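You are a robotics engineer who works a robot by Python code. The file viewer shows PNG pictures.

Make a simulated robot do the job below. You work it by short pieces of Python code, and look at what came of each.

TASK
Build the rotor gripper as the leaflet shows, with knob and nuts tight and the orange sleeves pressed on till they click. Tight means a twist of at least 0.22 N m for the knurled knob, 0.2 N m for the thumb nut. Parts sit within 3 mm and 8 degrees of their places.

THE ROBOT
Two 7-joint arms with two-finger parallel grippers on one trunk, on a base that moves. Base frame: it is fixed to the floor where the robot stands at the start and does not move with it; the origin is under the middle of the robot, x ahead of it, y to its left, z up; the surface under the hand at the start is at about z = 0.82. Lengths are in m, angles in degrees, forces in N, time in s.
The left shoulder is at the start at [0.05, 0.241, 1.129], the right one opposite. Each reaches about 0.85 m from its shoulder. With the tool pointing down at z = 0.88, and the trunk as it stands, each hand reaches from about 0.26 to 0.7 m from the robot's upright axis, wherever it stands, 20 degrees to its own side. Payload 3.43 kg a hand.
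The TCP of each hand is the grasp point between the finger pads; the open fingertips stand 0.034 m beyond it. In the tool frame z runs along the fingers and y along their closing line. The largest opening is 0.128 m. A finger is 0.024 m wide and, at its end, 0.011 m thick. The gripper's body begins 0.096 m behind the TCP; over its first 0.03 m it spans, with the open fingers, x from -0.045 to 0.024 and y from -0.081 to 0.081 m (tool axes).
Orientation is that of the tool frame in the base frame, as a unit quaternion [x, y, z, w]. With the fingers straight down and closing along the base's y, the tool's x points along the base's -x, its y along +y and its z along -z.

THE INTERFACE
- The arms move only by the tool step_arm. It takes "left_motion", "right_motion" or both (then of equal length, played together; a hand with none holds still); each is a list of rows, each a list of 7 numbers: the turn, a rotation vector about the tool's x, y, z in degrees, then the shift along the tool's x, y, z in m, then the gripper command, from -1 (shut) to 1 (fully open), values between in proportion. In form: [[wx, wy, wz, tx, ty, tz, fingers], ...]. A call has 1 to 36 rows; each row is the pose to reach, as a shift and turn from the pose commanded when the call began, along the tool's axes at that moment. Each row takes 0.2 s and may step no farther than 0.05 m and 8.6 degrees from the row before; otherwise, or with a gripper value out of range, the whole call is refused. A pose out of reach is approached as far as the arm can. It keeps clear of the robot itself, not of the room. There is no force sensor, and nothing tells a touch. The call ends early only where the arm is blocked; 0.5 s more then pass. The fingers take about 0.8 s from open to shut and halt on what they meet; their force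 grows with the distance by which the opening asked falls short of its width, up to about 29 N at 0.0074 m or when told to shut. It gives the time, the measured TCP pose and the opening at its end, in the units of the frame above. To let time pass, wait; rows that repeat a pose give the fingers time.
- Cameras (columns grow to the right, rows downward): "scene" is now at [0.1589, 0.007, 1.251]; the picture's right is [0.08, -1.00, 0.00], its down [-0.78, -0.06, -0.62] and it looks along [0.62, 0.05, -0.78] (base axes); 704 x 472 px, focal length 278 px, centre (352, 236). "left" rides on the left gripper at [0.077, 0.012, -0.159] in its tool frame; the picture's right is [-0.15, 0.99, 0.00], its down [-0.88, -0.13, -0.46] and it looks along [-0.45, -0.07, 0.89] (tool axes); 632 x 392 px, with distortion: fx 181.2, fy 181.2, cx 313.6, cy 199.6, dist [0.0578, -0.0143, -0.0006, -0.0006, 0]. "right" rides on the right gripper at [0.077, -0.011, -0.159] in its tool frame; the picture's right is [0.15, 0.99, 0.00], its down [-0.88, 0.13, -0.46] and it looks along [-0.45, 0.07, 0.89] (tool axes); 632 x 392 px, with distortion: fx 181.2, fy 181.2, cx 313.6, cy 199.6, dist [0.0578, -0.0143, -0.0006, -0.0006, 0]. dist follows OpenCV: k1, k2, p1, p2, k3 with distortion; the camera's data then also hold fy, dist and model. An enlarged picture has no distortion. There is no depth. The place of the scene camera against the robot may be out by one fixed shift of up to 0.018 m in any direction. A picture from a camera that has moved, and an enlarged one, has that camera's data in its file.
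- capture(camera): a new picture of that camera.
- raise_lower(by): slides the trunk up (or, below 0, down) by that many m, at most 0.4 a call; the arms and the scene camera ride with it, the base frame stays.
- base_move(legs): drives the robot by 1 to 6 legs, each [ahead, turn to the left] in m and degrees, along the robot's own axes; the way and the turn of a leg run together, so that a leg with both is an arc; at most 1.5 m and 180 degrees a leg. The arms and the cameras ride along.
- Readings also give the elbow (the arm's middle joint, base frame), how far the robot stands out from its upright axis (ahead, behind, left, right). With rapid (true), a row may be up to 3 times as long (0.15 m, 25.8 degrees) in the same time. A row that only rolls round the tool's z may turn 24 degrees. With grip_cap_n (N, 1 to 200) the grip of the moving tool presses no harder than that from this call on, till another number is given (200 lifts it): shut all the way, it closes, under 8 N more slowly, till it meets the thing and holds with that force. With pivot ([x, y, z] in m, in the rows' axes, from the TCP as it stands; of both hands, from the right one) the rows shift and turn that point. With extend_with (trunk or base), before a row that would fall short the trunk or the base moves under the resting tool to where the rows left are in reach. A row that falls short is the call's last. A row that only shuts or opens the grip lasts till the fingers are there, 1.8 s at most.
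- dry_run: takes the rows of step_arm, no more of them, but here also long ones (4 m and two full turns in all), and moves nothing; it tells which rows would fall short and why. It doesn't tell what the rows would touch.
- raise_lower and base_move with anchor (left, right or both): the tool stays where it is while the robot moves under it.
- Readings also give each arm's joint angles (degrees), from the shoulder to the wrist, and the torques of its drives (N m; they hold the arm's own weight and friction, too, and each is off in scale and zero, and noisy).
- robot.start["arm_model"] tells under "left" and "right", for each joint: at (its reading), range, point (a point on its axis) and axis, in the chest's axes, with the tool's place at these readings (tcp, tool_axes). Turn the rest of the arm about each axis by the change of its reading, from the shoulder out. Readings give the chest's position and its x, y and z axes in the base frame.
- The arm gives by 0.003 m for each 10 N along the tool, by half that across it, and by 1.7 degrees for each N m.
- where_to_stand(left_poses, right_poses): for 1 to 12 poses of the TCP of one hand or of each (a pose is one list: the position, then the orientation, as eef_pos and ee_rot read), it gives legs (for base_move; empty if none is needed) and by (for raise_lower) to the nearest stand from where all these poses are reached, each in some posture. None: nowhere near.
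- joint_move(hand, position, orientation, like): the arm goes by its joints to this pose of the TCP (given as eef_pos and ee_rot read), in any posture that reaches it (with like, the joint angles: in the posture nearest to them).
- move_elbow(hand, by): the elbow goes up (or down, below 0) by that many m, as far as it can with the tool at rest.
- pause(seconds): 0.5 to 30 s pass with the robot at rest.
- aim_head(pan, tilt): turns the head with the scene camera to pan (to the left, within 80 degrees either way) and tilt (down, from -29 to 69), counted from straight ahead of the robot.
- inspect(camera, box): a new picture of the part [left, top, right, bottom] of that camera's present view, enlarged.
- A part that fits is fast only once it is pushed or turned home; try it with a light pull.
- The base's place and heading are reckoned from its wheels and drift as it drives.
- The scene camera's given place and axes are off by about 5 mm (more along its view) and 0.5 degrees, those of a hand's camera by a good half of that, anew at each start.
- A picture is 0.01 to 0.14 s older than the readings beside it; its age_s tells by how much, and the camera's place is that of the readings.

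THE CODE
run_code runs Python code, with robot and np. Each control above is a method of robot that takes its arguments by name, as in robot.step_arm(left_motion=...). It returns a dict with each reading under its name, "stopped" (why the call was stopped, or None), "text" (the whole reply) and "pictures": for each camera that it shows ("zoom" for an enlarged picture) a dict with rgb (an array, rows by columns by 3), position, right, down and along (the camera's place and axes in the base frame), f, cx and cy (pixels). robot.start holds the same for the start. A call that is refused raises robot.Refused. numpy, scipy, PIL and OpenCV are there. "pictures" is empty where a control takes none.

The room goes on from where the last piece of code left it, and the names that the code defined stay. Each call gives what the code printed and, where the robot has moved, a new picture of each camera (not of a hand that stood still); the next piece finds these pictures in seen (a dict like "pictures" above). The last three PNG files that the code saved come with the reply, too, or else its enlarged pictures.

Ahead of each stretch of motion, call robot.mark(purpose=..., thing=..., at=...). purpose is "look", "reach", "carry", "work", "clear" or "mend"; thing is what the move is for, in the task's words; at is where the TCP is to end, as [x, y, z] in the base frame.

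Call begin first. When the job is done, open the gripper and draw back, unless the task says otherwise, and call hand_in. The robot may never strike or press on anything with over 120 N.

Request:
begin()

```text
The code runs in /workdir/runs/start0.
t: 0.0
left_eef_pos: [0.4345, 0.0698, 1.2227]
left_ee_rot: [0.0, 1.0, 0.001, 0.001]
left_opening: 0.1279
left_joint angles: [135.3, 13.5, -98.4, 65.8, -50.0, 109.8, -123.7]
left_joint torques: [13.21, 2.33, 2.98, -3.36, -0.14, 0.03, -0.05]
left_elbow: [0.2705, 0.2941, 1.3433]
right_eef_pos: [0.3949, -0.1531, 1.0635]
right_ee_rot: [0.0, 1.0, -0.001, 0.0]
right_opening: 0.1282
right_joint angles: [106.4, 38.7, -77.8, 107.1, 109.7, -107.1, 72.8]
right_joint torques: [13.17, -1.14, 5.67, -1.75, 0.05, 0.03, 0.11]
right_elbow: [0.292, -0.4175, 1.2045]
trunk travel left (down, up): [-0.3, 0.101]
robot x, y, heading: [-0.0014, 0.0023, -0.1]
stands out: [0.482, 0.28, 0.362, 0.483]
chest position: [-0.0004, 0.0004, 1.1295]
chest axes: [[1.0, 0.0, 0.0], [0.0, 1.0, 0.0], [0.0, 0.0, 1.0]]
head pan, tilt: [4.5, 51.3]
at 0 s; pictures: scene, right, left
```

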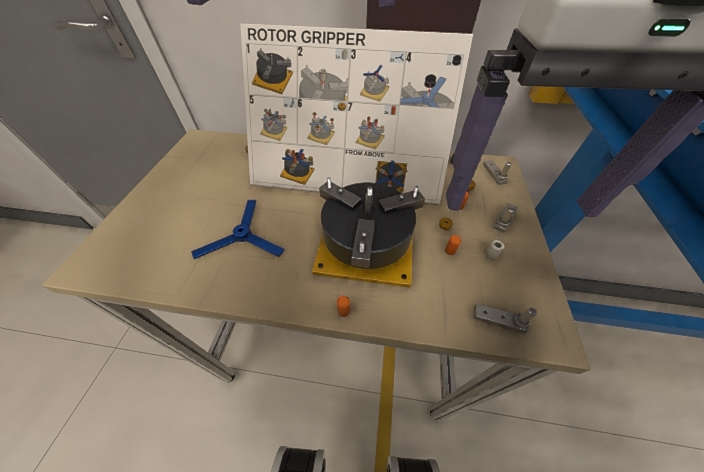

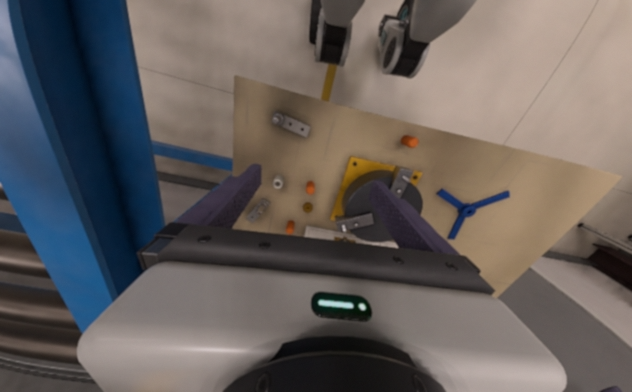

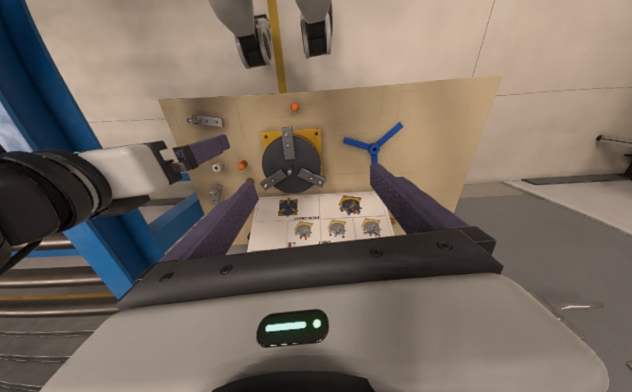

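```python
from PIL import Image
import cv2, os
print(robot.start.keys())
print(robot.start['arm_model'])
def save(p,name):
    Image.fromarray(p['rgb'] if isinstance(p,dict) else p).save(name)
r=robot.inspect(camera='scene',box=[235,15,475,205])
p=r['pictures']['zoom']; print({k:(v if k!='rgb' else v.shape) for k,v in p.items()}); save(p,'a.png')
r=robot.inspect(camera='scene',box=[240,40,355,117]); save(r['pictures']['zoom'],'b.png')
r=robot.inspect(camera='scene',box=[347,40,462,117]); save(r['pictures']['zoom'],'c.png')
```

```text
dict_keys(['stopped', 'text', 't', 'left_eef_pos', 'left_ee_rot', 'left_opening', 'left_joint angles', 'left_joint torques', 'left_elbow', 'right_eef_pos', 'right_ee_rot', 'right_opening', 'right_joint angles', 'right_joint torques', 'right_elbow', 'trunk travel left (down, up)', 'robot x, y, heading', 'stands out', 'chest position', 'chest axes', 'head pan, tilt', 'pictures', 'arm_model'])
{'left': {'at': [135.28, 13.54, -98.36, 65.83, -50.01, 109.79, -123.71], 'range': [[-66.0, 170.0], [-23.0, 147.0], [-147.0, 147.0], [2.0, 144.0], [-164.0, 164.0], [-115.0, 115.0], [-172.0, 172.0]], 'point': [[0.05, 0.1768, 0.0], [0.05, 0.2412, 0.0], [0.1136, 0.2629, 0.0642], [0.2674, 0.2945, 0.2154], [0.3279, 0.2316, 0.2601], [0.4346, 0.0722, 0.3294], [0.4347, 0.0721, 0.2744]], 'axis': [[0.0, -1.0, 0.0], [-0.7106, 0.0, 0.7036], [-0.6841, -0.2342, -0.6908], [0.6791, 0.1413, -0.7204], [-0.5231, 0.7817, -0.3397], [0.831, 0.5562, 0.0004], [-0.001, 0.0008, 1.0]], 'slides': [False, False, False, False, False, False, False], 'tcp': [0.4348, 0.072, 0.0934], 'tool_axes': [[-1.0, -0.0015, -0.001], [-0.0015, 1.0, -0.0008], [0.001, -0.0008, -1.0]]}, 'right': {'at': [106.41, 38.68, -77.76, 107.14, 109.65, -107.11, 72.84], 'range': [[-66.0, 170.0], [-23.0, 147.0], [-147.0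, 147.0], [2.0, 144.0], [-164.0, 164.0], [-115.0, 115.0], [-172.0, 172.0]], 'point': [[0.05, -0.1767, 0.0], [0.05, -0.2411, 0.0], [0.1196, -0.2993, 0.0205], [0.2927, -0.4196, 0.0759], [0.3371, -0.3394, 0.1106], [0.3947, -0.1531, 0.1706], [0.3947, -0.1531, 0.1156]], 'axis': [[0.0, -1.0, 0.0], [0.2825, 0.0, -0.9593], [0.7489, -0.6249, 0.2205], [-0.4032, -0.1656, 0.9], [0.2819, 0.9132, 0.2943], [0.9555, -0.295, 0.0001], [0.0001, 0.0, -1.0]], 'slides': [False, False, False, False, False, False, False], 'tcp': [0.3947, -0.1531, -0.0654], 'tool_axes': [[-1.0, -0.0001, -0.0001], [-0.0001, 1.0, 0.0], [0.0001, 0.0, -1.0]]}}
{'position': array([0.1589, 0.007 , 1.251 ]), 'right': array([ 0.0789, -0.9969,  0.    ]), 'down': array([-0.7783, -0.0616, -0.6248]), 'along': array([ 0.6229,  0.0493, -0.7807]), 'f': 689.4, 'cx': 344.5, 'cy': 549.0, 'age_s': 0.039, 'rgb': (472, 704, 3)}
at 0 s; pictures: a.png, b.png, c.png
```

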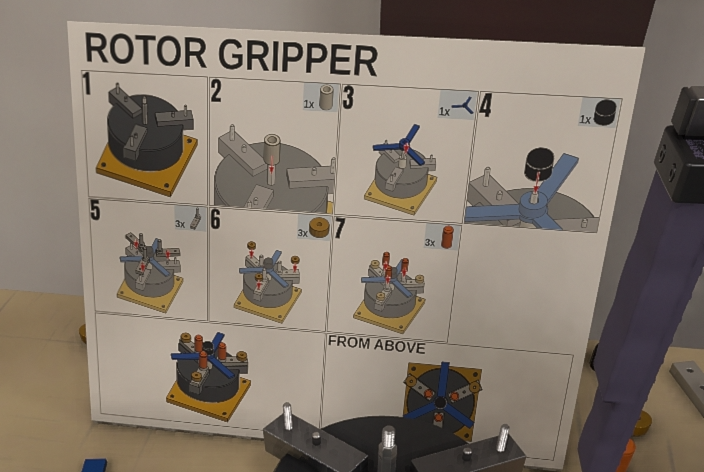

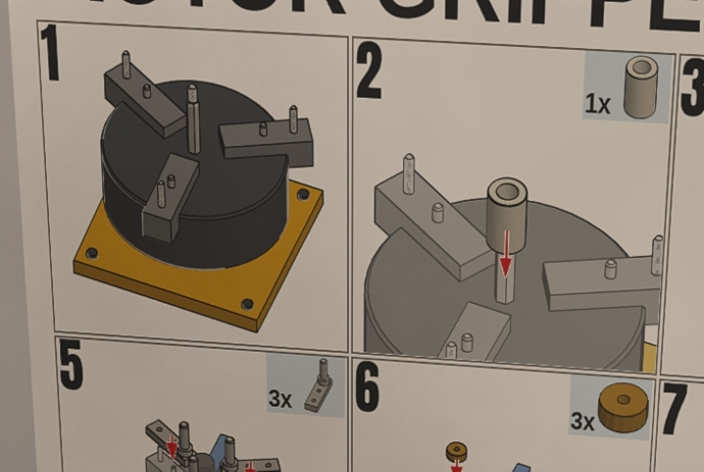

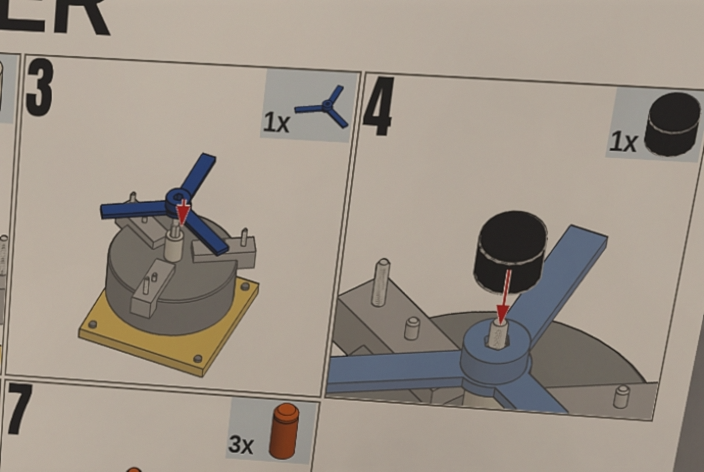

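```python
def zoom(cam,box,name):
    r=robot.inspect(camera=cam,box=box); p=r['pictures']['zoom']; save(p,name); return p
zoom('scene',[243,92,323,146],'a.png')
zoom('scene',[297,94,377,148],'b.png')
zoom('scene',[335,98,415,152],'c.png')
```

```text
at 0 s; pictures: a.png, b.png, c.png
```

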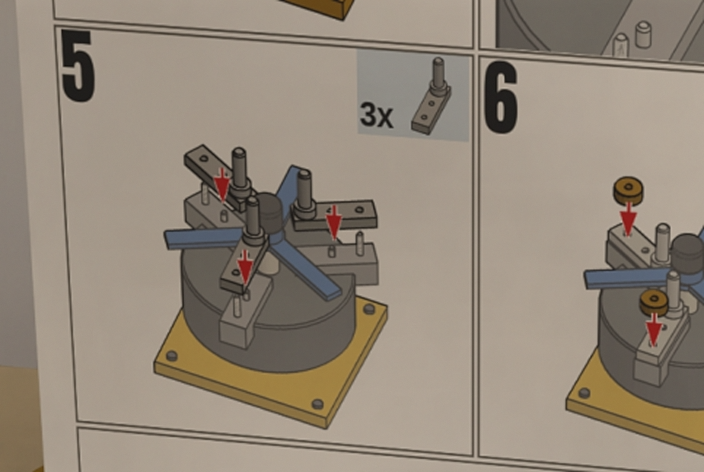

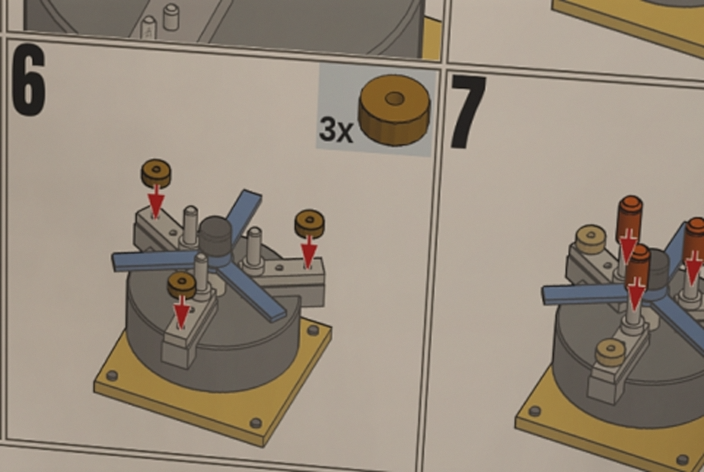

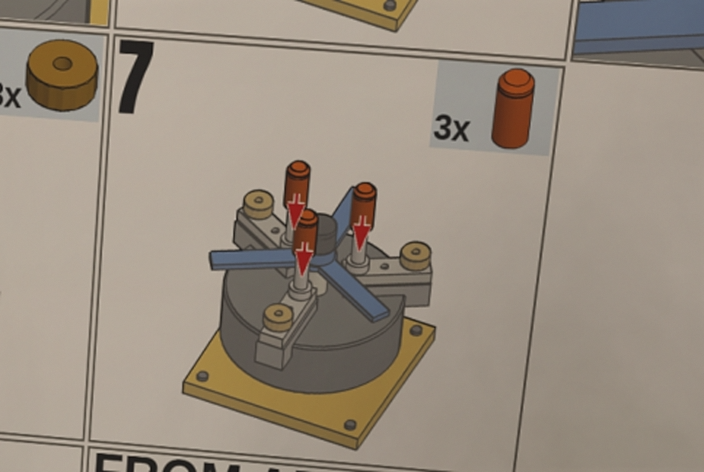

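```python
zoom('scene',[258,138,338,192],'a.png')
zoom('scene',[352,148,432,202],'b.png')
zoom('scene',[285,168,455,292],'c.png')
```

```text
at 0 s; pictures: a.png, b.png, c.png
```

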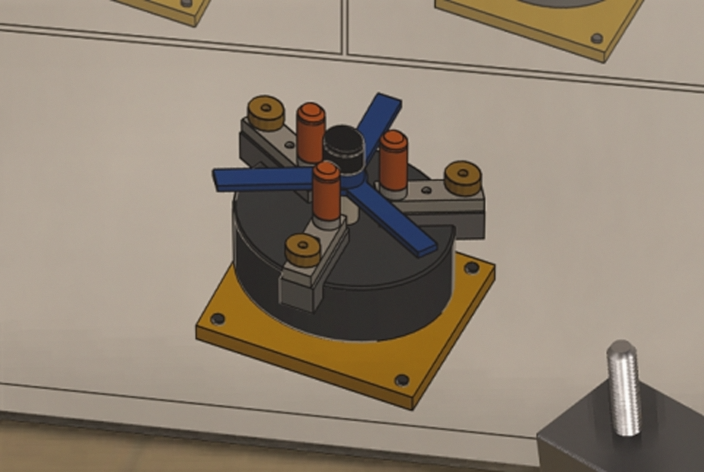

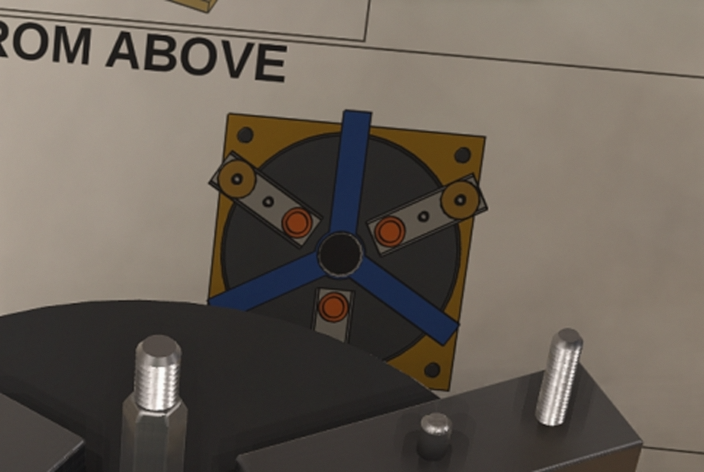

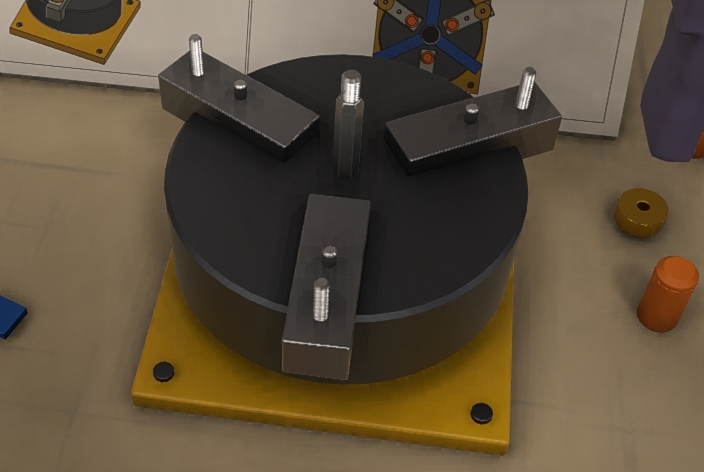

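```python
zoom('scene',[420,140,560,270],'a.png')
zoom('scene',[440,270,560,350],'b.png')
zoom('scene',[170,130,320,280],'c.png')
```

```text
at 0 s; pictures: a.png, b.png, c.png
```

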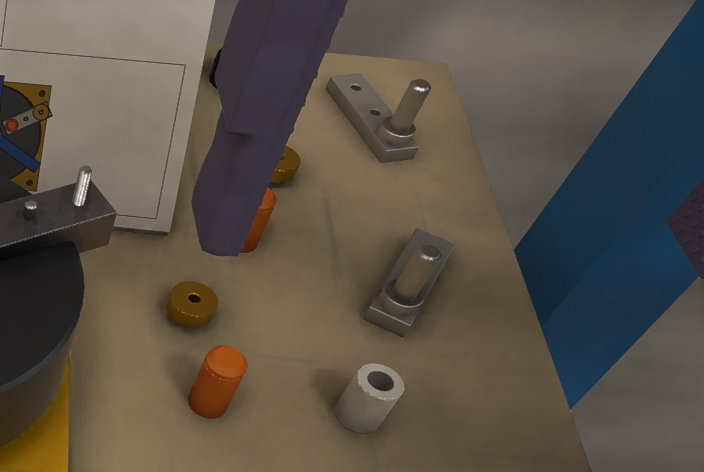

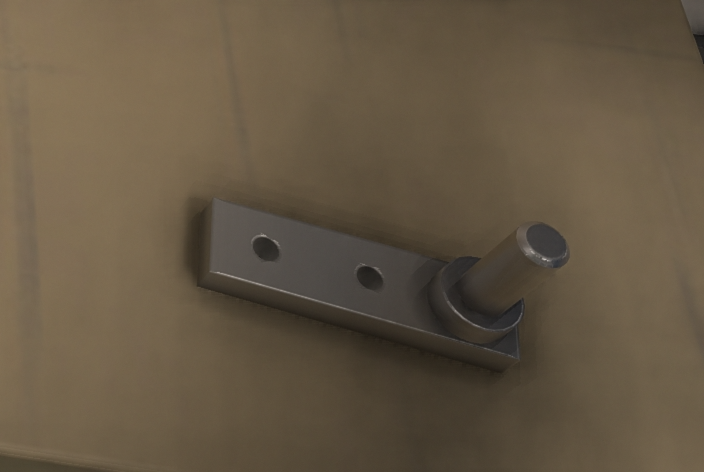

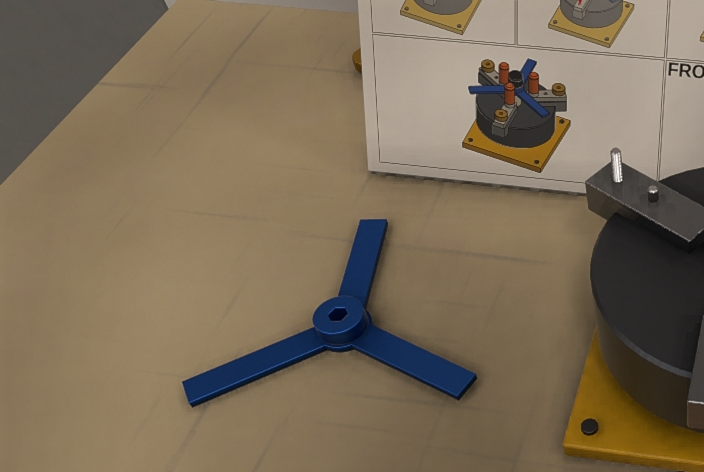

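```python
for c in ['scene','left','right']:
    p=robot.start['pictures'][c]; print(c,{k:(v if k!='rgb' else v.shape) for k,v in p.items()})
zoom('right',[225,90,385,250],'a.png')
zoom('left',[150,80,430,260],'b.png')
zoom('right',[320,120,530,260],'c.png')
```

```text
scene {'position': array([0.1589, 0.007 , 1.251 ]), 'right': array([ 0.0789, -0.9969,  0.    ]), 'down': array([-0.7783, -0.0616, -0.6248]), 'along': array([ 0.6229,  0.0493, -0.7807]), 'f': 277.5, 'cx': 352.0, 'cy': 236.0, 'age_s': 0.039, 'rgb': (472, 704, 3)}
left {'position': array([0.3581, 0.0842, 1.3814]), 'right': array([1.450e-01, 9.894e-01, 1.000e-04]), 'down': array([ 0.8812, -0.1292,  0.4548]), 'along': array([ 0.45  , -0.0658, -0.8906]), 'f': 181.2, 'cx': 313.6, 'cy': 199.6, 'fy': 181.2, 'dist': array([ 0.0578, -0.0143, -0.0006, -0.0006,  0.    ]), 'model': 'radial', 'age_s': 0.035, 'rgb': (392, 632, 3)}
right {'position': array([ 0.3171, -0.1641,  1.2248]), 'right': array([-1.458e-01,  9.893e-01,  6.000e-04]), 'down': array([0.8814, 0.1296, 0.4542]), 'along': array([ 0.4493,  0.0667, -0.8909]), 'f': 181.2, 'cx': 313.6, 'cy': 199.6, 'fy': 181.2, 'dist': array([ 0.0578, -0.0143, -0.0006, -0.0006,  0.    ]), 'model': 'radial', 'age_s': 0.039, 'rgb': (392, 632, 3)}
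at 0 s; pictures: a.png, b.png, c.png
```

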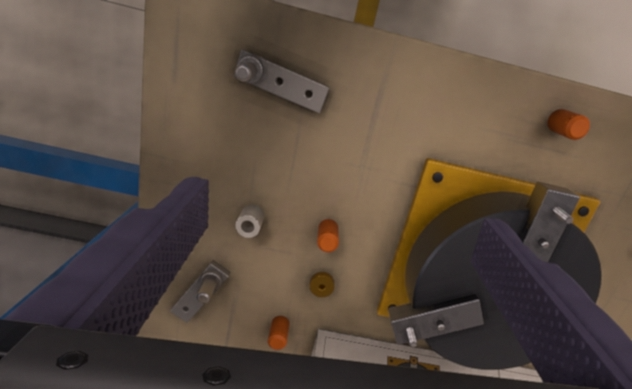

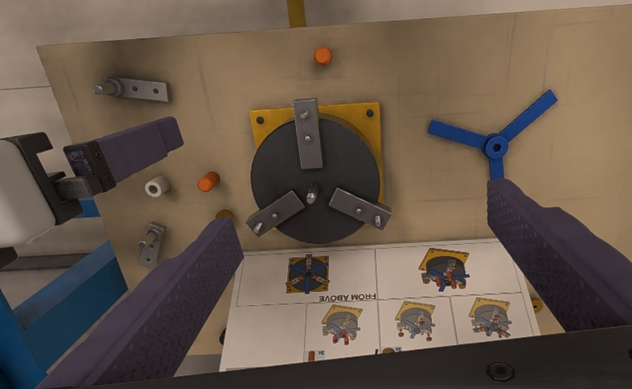

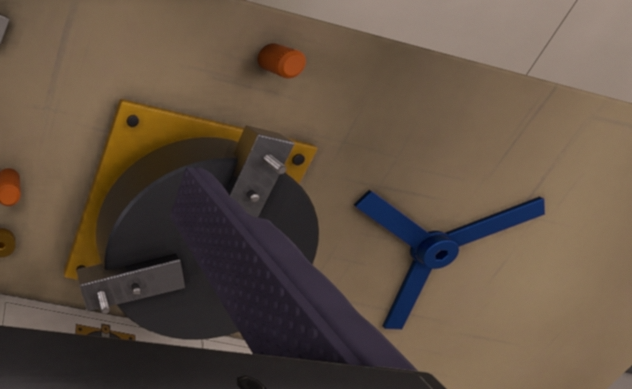

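```python
from scipy.spatial.transform import Rotation as Rot
from scipy.optimize import least_squares
from PIL import ImageDraw
np.set_printoptions(precision=4,suppress=True,linewidth=160)
def camR(p):
    R=np.array([p['right'],p['down'],p['along']]).T
    u,s,vt=np.linalg.svd(R); return u@vt
def ray(p,u,v):
    if 'dist' in p and p['dist'] is not None and np.any(p['dist']):
        K=np.array([[p['f'],0,p['cx']],[0,p.get('fy',p['f']),p['cy']],[0,0,1]])
        xy=cv2.undistortPoints(np.array([[[u,v]]],float),K,np.array(p['dist']))[0,0]
    else: xy=np.array([(u-p['cx'])/p['f'],(v-p['cy'])/p['f']])
    d=camR(p)@np.array([xy[0],xy[1],1.0]); return np.array(p['position'],float),d/np.linalg.norm(d)
def proj(p,X):
    X=np.atleast_2d(X); c=(X-p['position'])@camR(p)
    x=c[:,0]/c[:,2]; y=c[:,1]/c[:,2]
    if 'dist' in p and p['dist'] is not None and np.any(p['dist']):
        k1,k2,p1,p2,k3=p['dist']; r2=x*x+y*y; g=1+k1*r2+k2*r2**2+k3*r2**3
        x,y=x*g+2*p1*x*y+p2*(r2+2*x*x), y*g+p1*(r2+2*y*y)+2*p2*x*y
    return np.stack([p['f']*x+p['cx'],p['f']*y+p['cy']],1).squeeze()
def onz(p,u,v,z):
    o,d=ray(p,u,v); return o+d*(z-o[2])/d[2]
def tri(obs):
    A=np.zeros((3,3));b=np.zeros(3);rs=[ray(*o) for o in obs]
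    for o,d in rs:
        M=np.eye(3)-np.outer(d,d);A+=M;b+=M@o
    X=np.linalg.solve(A,b)
    return X,[round(float(np.linalg.norm(np.cross(X-o,d)))*1000,2) for o,d in rs]
def grid(p,name,step=50,up=2,pts=None):
    im=Image.fromarray(p['rgb']); w,h=im.size; im=im.resize((w*up,h*up),Image.BICUBIC); d=ImageDraw.Draw(im,'RGBA')
    if step:
      for x in range(0,w,step):
        d.line([(x*up,0),(x*up,h*up)],fill=(0,255,255,60)); d.text((x*up+2,2),str(x),fill=(0,255,255,255))
      for y in range(0,h,step):
        d.line([(0,y*up),(w*up,y*up)],fill=(0,255,255,60)); d.text((2,y*up+2),str(y),fill=(0,255,255,255))
    if pts is not None:
        for u,v in np.atleast_2d(pts): d.ellipse([u*up-1.2,v*up-1.2,u*up+1.2,v*up+1.2],fill=(255,0,0,255))
    im.save(name)
Z={}
def zz(key,cam,box,name=None,step=50,up=2):
    r=robot.inspect(camera=cam,box=[int(round(b)) for b in box]); p=r['pictures']['zoom']; Z[key]=p
    p['tcp']=np.array(r.get(cam+'_eef_pos',[0,0,0])); p['q']=np.array(r.get(cam+'_ee_rot',[0,0,0,1]))
    if name: grid(p,name,step,up)
    return p
p=zz('s_base','scene',[300,170,440,290],'a.png'); print({k:(v if k!='rgb' else v.shape) for k,v in p.items()})
p=zz('l_base','left',[235,118,350,198],'b.png'); print({k:(v if k!='rgb' else v.shape) for k,v in p.items()})
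p=zz('r_base','right',[315,148,440,242],'c.png'); print({k:(v if k!='rgb' else v.shape) for k,v in p.items()})
```

```text
{'position': array([0.1589, 0.007 , 1.251 ]), 'right': array([ 0.0789, -0.9969,  0.    ]), 'down': array([-0.7783, -0.0616, -0.6248]), 'along': array([ 0.6229,  0.0493, -0.7807]), 'f': 1091.5, 'cx': 281.2, 'cy': 259.6, 'age_s': 0.039, 'rgb': (472, 704, 3), 'tcp': array([0, 0, 0]), 'q': array([0, 0, 0, 1])}
{'position': array([0.3581, 0.0842, 1.3814]), 'right': array([0.145 , 0.9894, 0.0001]), 'down': array([ 0.8812, -0.1292,  0.4548]), 'along': array([ 0.45  , -0.0658, -0.8906]), 'f': 893.3, 'cx': 417.8, 'cy': 397.0, 'age_s': 0.035, 'rgb': (389, 632, 3), 'tcp': array([0, 0, 0]), 'q': array([0, 0, 0, 1])}
{'position': array([ 0.3171, -0.1641,  1.2248]), 'right': array([-0.1458,  0.9893,  0.0006]), 'down': array([0.8814, 0.1296, 0.4542]), 'along': array([ 0.4493,  0.0667, -0.8909]), 'f': 753.7, 'cx': 56.1, 'cy': 213.4, 'age_s': 0.039, 'rgb': (389, 632, 3), 'tcp': array([0, 0, 0]), 'q': array([0, 0, 0, 1])}
at 0 s; pictures: a.png, b.png, c.png
```

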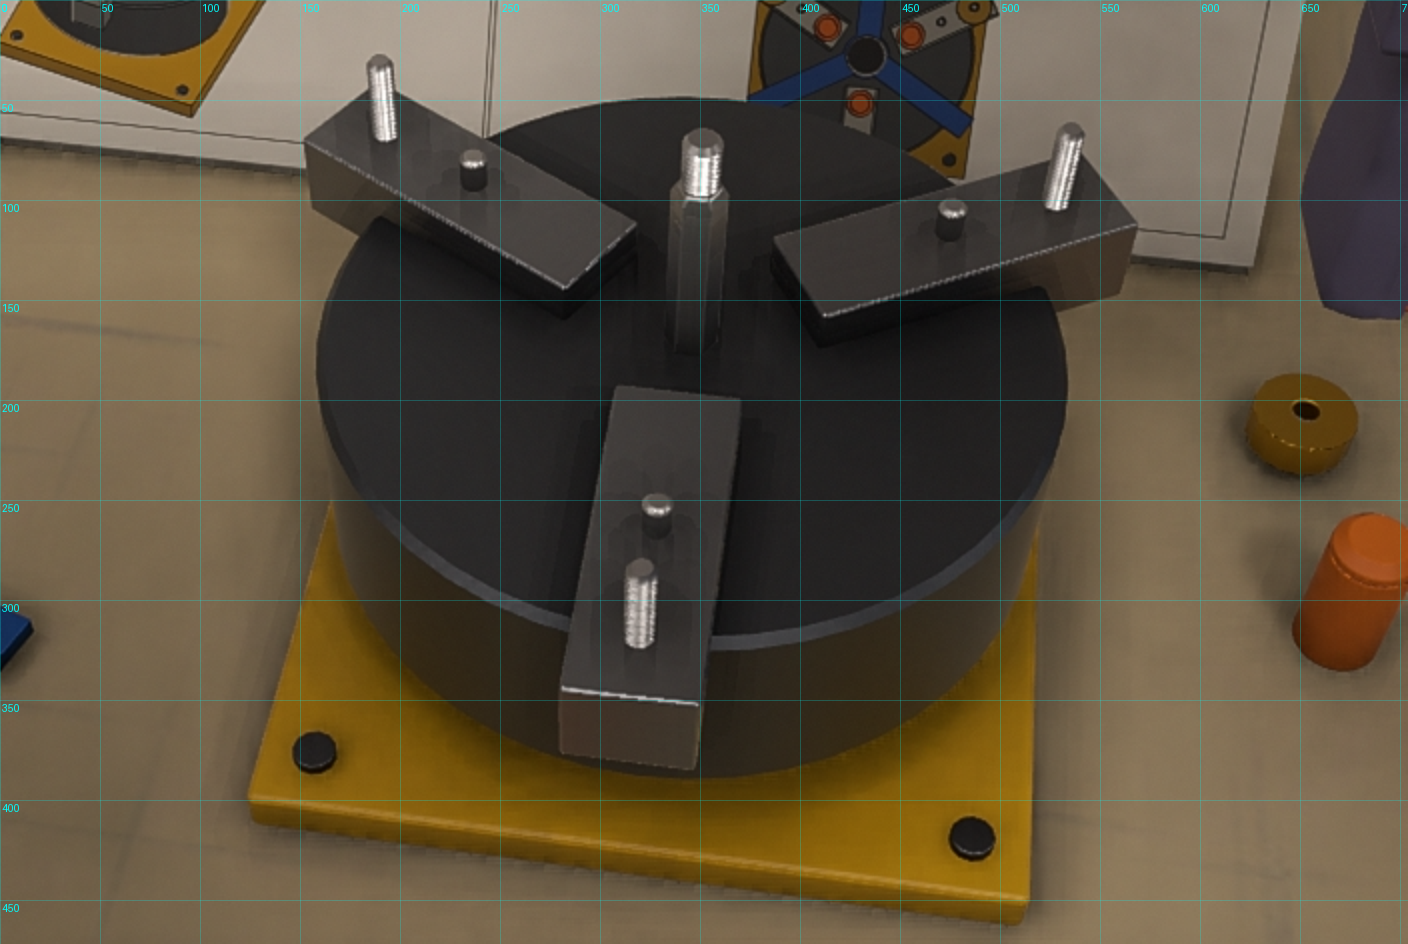

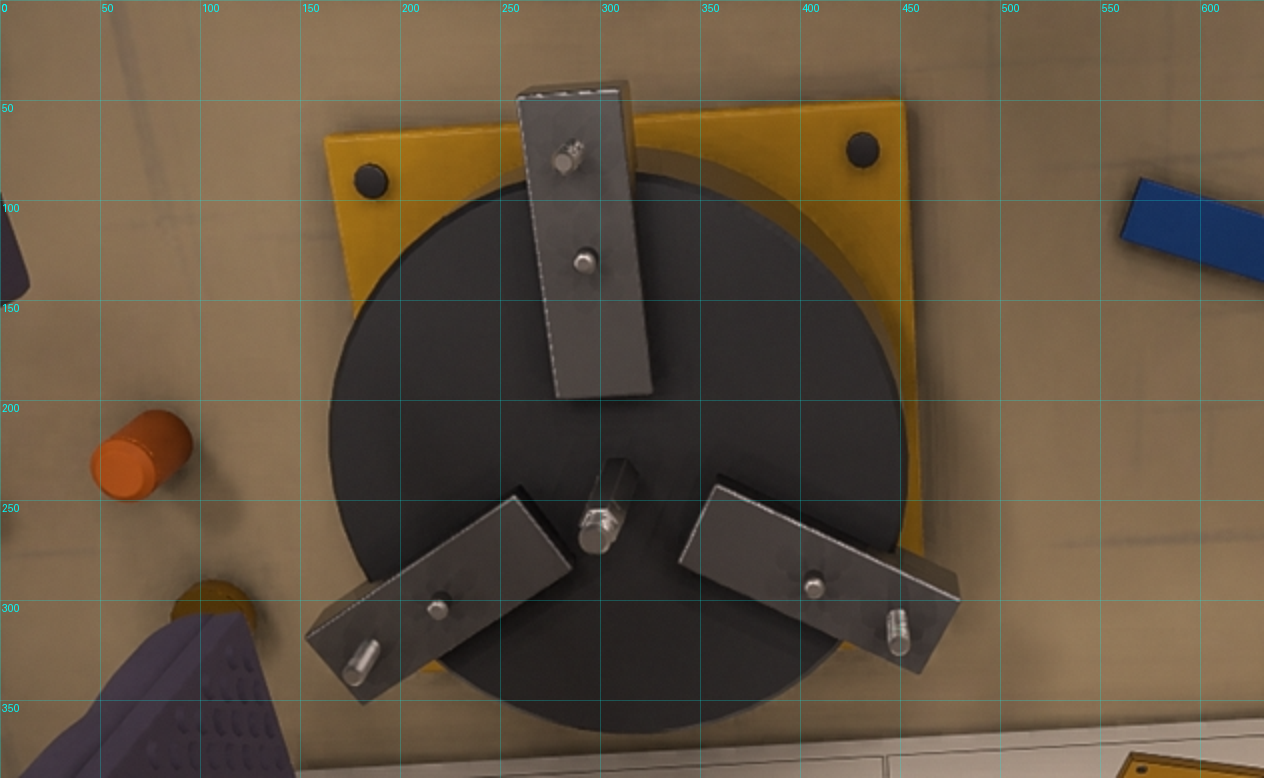

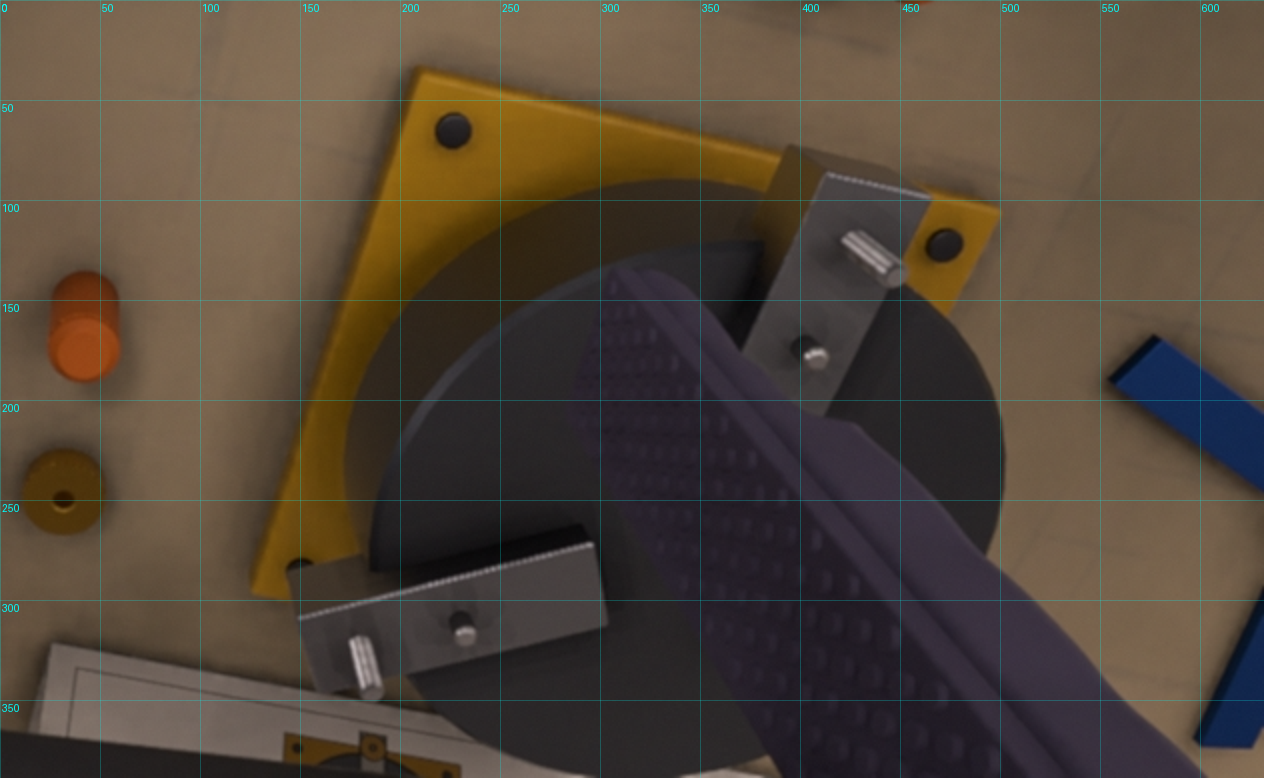

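```python
F={
'scrL':dict(s_base=(314,750),l_base=(863,150),r_base=(945,245)),
'scrR':dict(s_base=(972,836),l_base=(370,181),r_base=(453,131)),
'F_oL':dict(s_base=(562,688),l_base=(619,91),r_base=(932,198)),
'F_oR':dict(s_base=(698,704),l_base=(517,96),r_base=(829,174)),
'F_iL':dict(s_base=(617,386),l_base=(653,392)),
'F_iR':dict(s_base=(741,399),l_base=(557,398)),
'F_stud':dict(s_base=(641,567),l_base=(563,163),r_base=(893,274)),
'F_pin':dict(s_base=(657,502),l_base=(584,263),r_base=(817,359)),
'R_in':dict(s_base=(824,315),l_base=(515,496),r_base=(593,544)),
'R_if':dict(s_base=(774,238),l_base=(572,567),r_base=(607,625)),
'R_on':dict(s_base=(1137,223),l_base=(306,636),r_base=(299,618)),
'R_stud':dict(s_base=(1072,129),l_base=(353,675),r_base=(372,692)),
'R_pin':dict(s_base=(953,205),l_base=(437,610),r_base=(465,636)),
'L_in':dict(s_base=(566,288),l_base=(718,486)),
'L_if':dict(s_base=(637,223),l_base=(680,561)),
'L_on':dict(s_base=(305,141),l_base=(960,600)),
'L_stud':dict(s_base=(379,61),l_base=(899,646)),
'L_pin':dict(s_base=(473,156),l_base=(814,589)),
'C':dict(s_base=(703,138),l_base=(594,540)),
}
for k,o in F.items():
    ob=[(Z[c],u/2,v/2) for c,(u,v) in o.items()]
    X,e=tri(ob); s=f'{k:7s} all {X} {e}'
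    if 'r_base' in o:
        X2,e2=tri(ob[1:]); s+=f' | hands {X2} {e2}'
    print(s)
zz('s_parts','scene',[425,150,545,270],'a.png')
zz('l_parts','left',[175,100,265,215],'b.png')
zz('r_parts','right',[240,165,335,245],'c.png')
```

```text
scrL    all [0.4266 0.0842 0.829 ] [2.5, 2.93, 1.62] | hands [0.4267 0.0824 0.8347] [1.25, 1.25]
scrR    all [ 0.4134 -0.0613  0.8339] [3.59, 2.19, 2.86] | hands [ 0.4139 -0.0601  0.8394] [1.11, 1.11]
F_oL    all [0.3942 0.026  0.909 ] [2.65, 2.23, 2.16] | hands [0.3946 0.0254 0.9138] [0.96, 0.96]
F_oR    all [0.3916 0.0007 0.9107] [2.93, 1.95, 2.43] | hands [0.3922 0.0007 0.9154] [0.79, 0.79]
F_iL    all [0.4711 0.0192 0.9066] [0.93, 0.93]
F_iR    all [ 0.469  -0.0069  0.907 ] [0.58, 0.58]
F_stud  all [0.4065 0.012  0.9307] [1.7, 1.99, 1.44] | hands [0.4066 0.0116 0.9337] [1.16, 1.16]
F_pin   all [0.432  0.0101 0.9187] [1.71, 2.04, 1.51] | hands [0.432  0.0098 0.9217] [1.27, 1.27]
R_in    all [ 0.4901 -0.0225  0.9131] [1.21, 2.21, 1.85] | hands [ 0.49   -0.0222  0.9146] [1.9, 1.9]
R_if    all [ 0.5127 -0.0116  0.9128] [0.73, 1.86, 1.6] | hands [ 0.5126 -0.0114  0.9137] [1.68, 1.68]
R_on    all [ 0.5201 -0.0895  0.9162] [2.11, 2.32, 2.41] | hands [ 0.5206 -0.0885  0.9161] [2.09, 2.09]
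R_stud  all [ 0.5259 -0.0726  0.9362] [1.51, 2.24, 2.58] | hands [ 0.5265 -0.0718  0.9352] [2.26, 2.26]
R_pin   all [ 0.5161 -0.0493  0.9219] [1.01, 2.17, 2.27] | hands [ 0.5163 -0.0488  0.9217] [2.15, 2.15]
L_in    all [0.499  0.0321 0.907 ] [1.1, 1.1]
L_if    all [0.518  0.0178 0.9095] [0.79, 0.79]
L_on    all [0.5403 0.095  0.9093] [2.39, 2.39]
L_stud  all [0.5421 0.0766 0.9325] [2.17, 2.17]
L_pin   all [0.5281 0.0548 0.9181] [1.65, 1.65]
C       all [0.4933 0.0045 0.9573] [0.75, 0.75]
at 0 s; pictures: a.png, b.png, c.png
```

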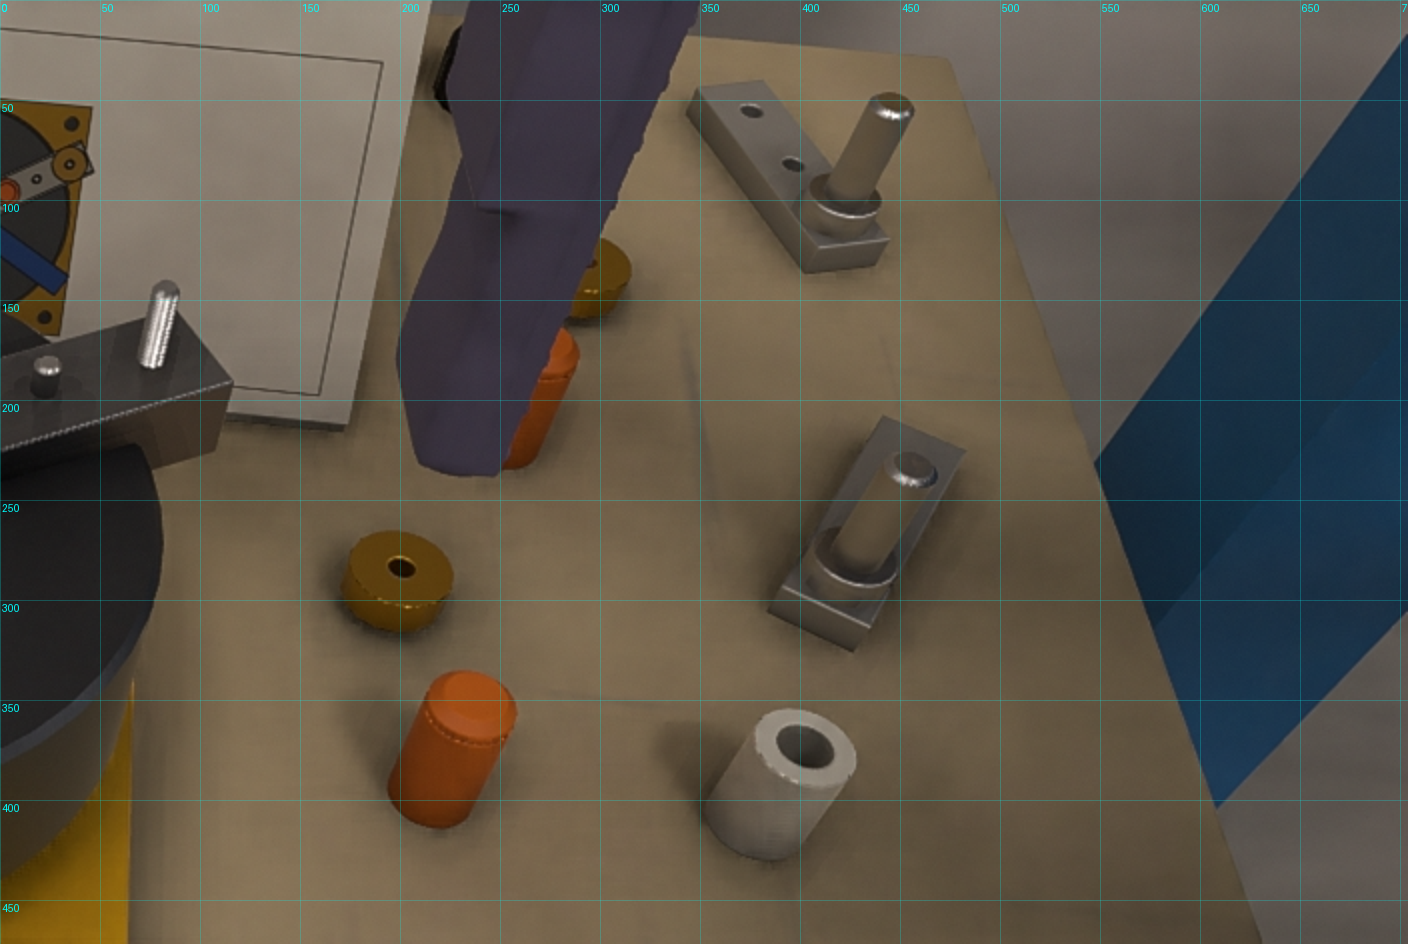

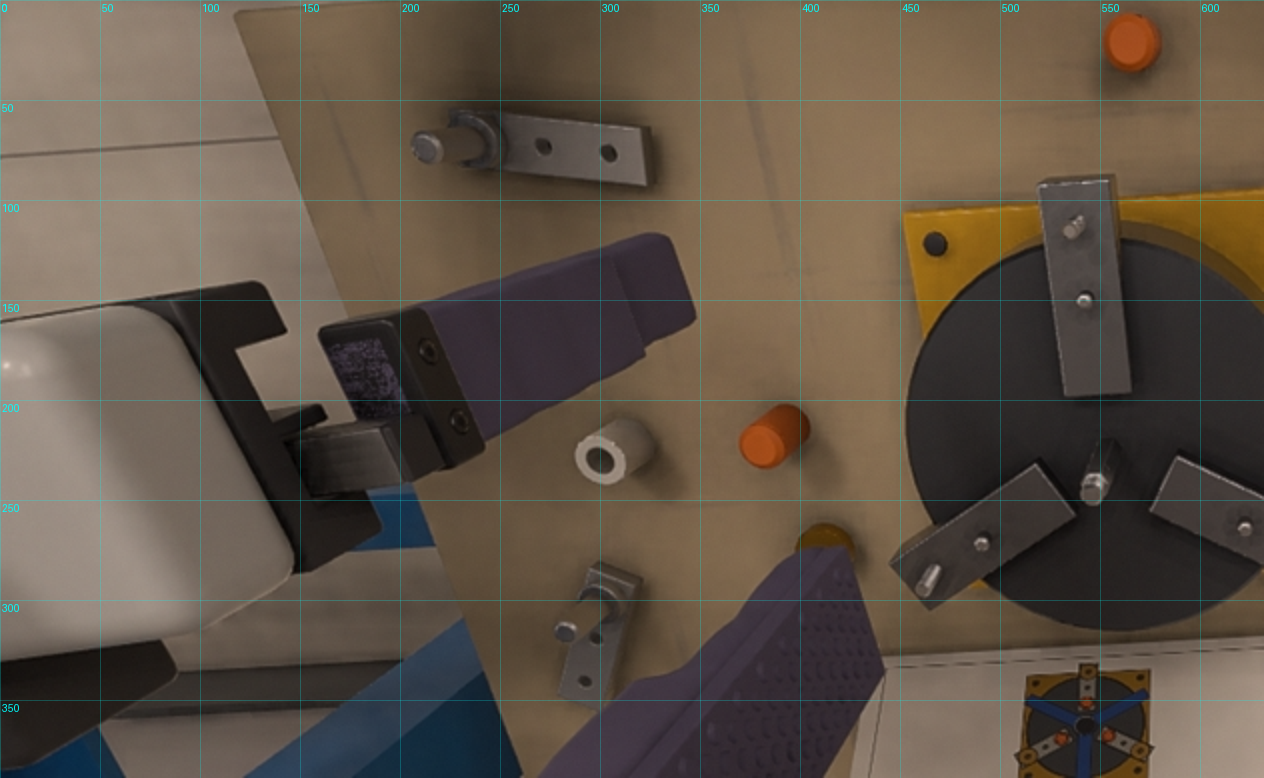

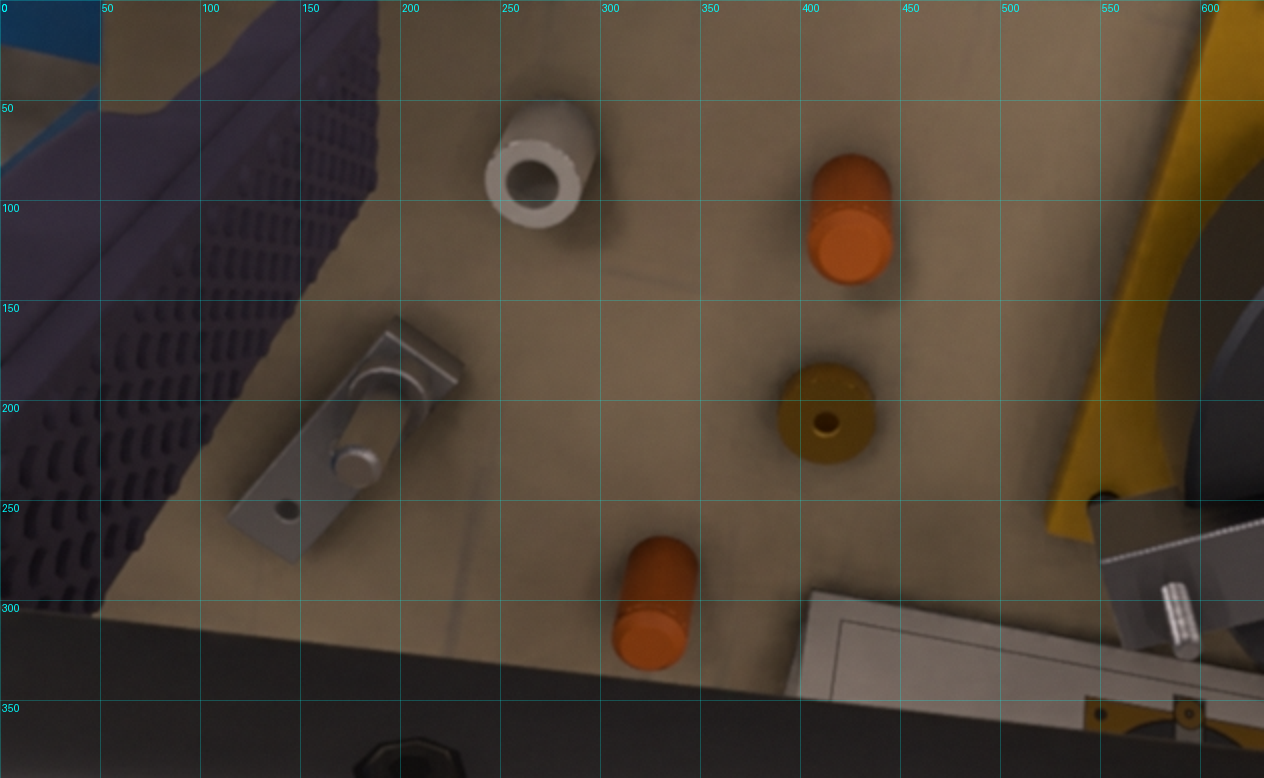

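```python
zz('s_rot','scene',[180,190,300,270],'a.png')
zz('l_rot','left',[335,110,420,175],'b.png')
zz('r_rot','right',[425,180,520,245],'c.png')
```

```text
at 0 s; pictures: a.png, b.png, c.png
```

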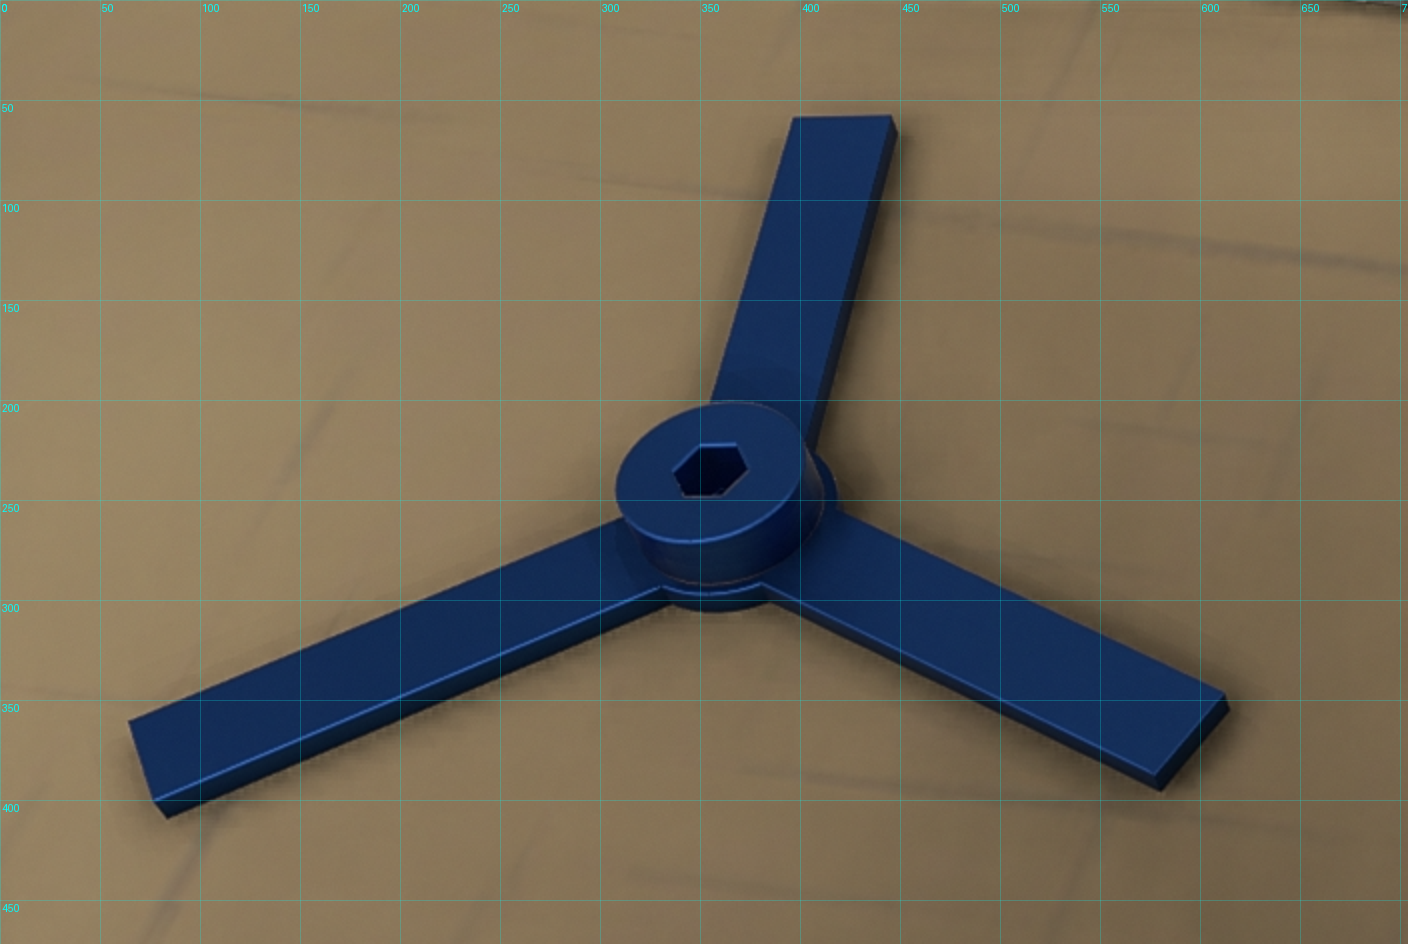

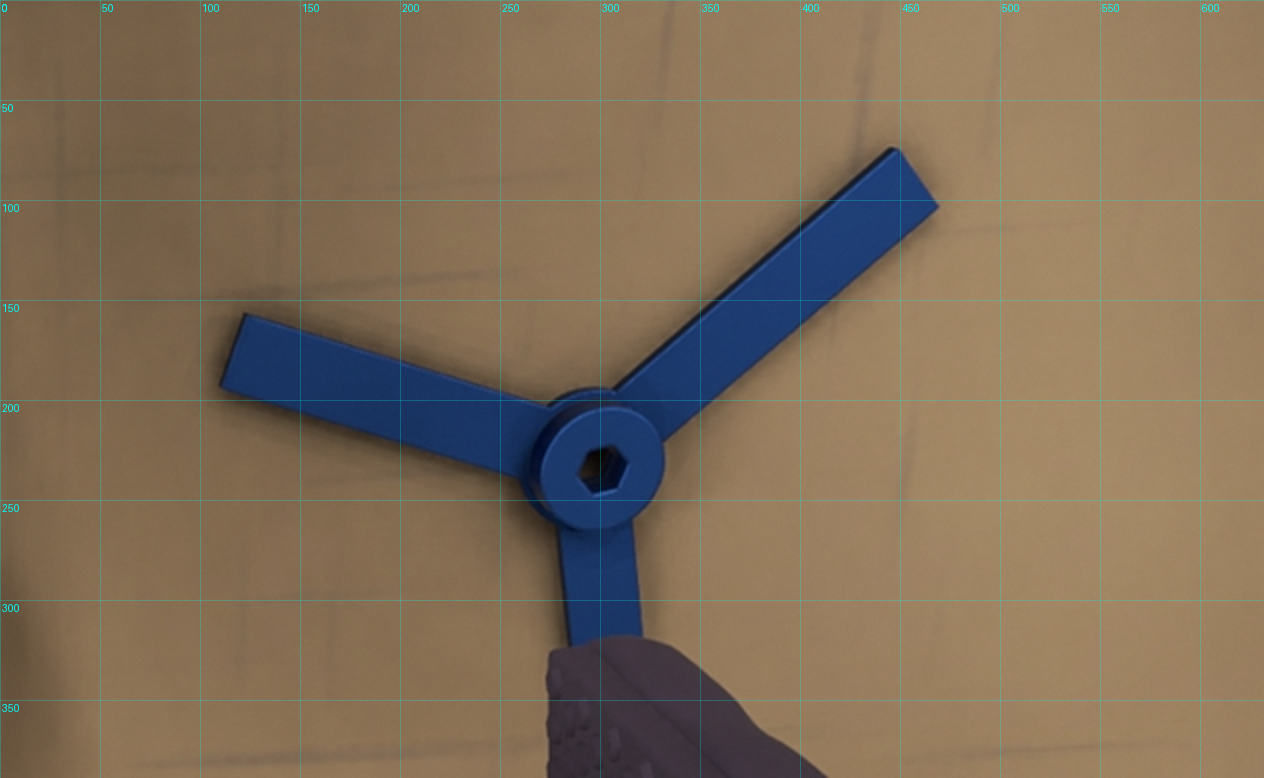

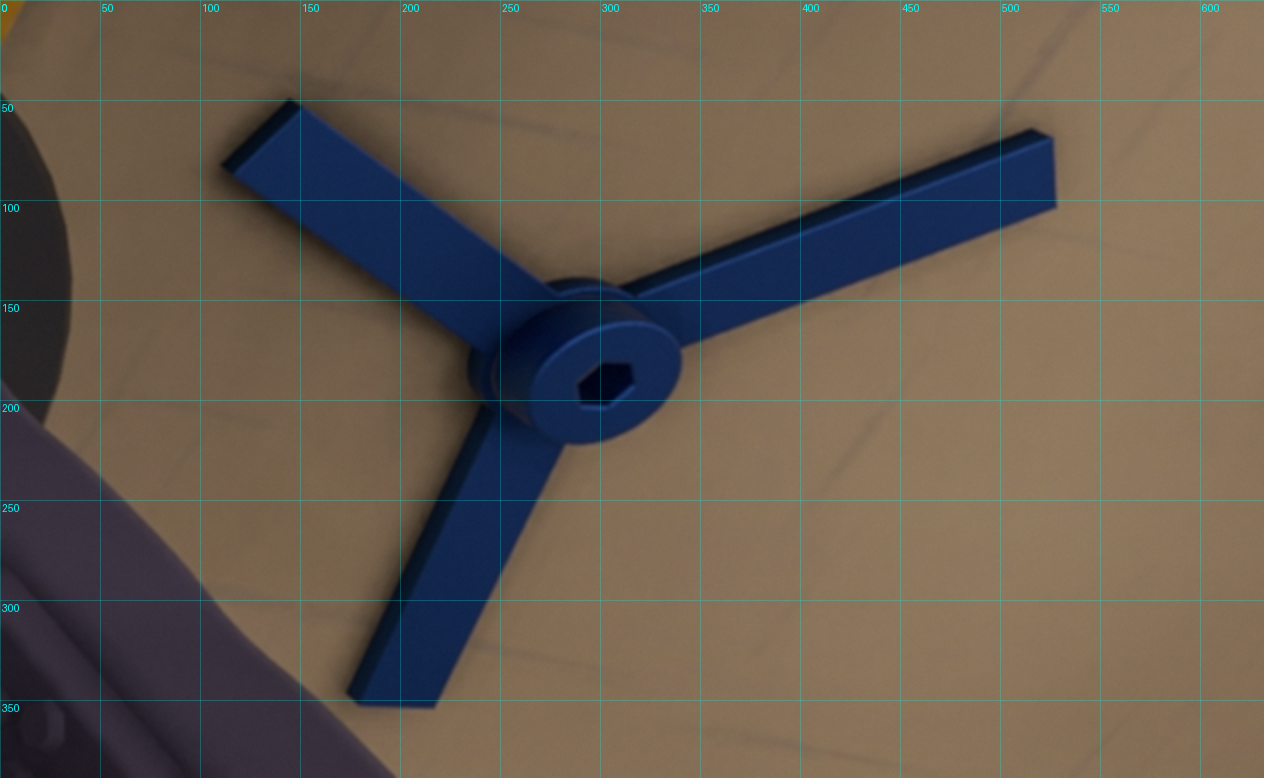

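```python
zz('s_jA','scene',[440,275,600,385],'a.png')
zz('r_jA','right',[228,70,425,160],'b.png')
zz('s_sl','scene',[300,260,420,340],'c.png')
```

```text
at 0 s; pictures: a.png, b.png, c.png
```

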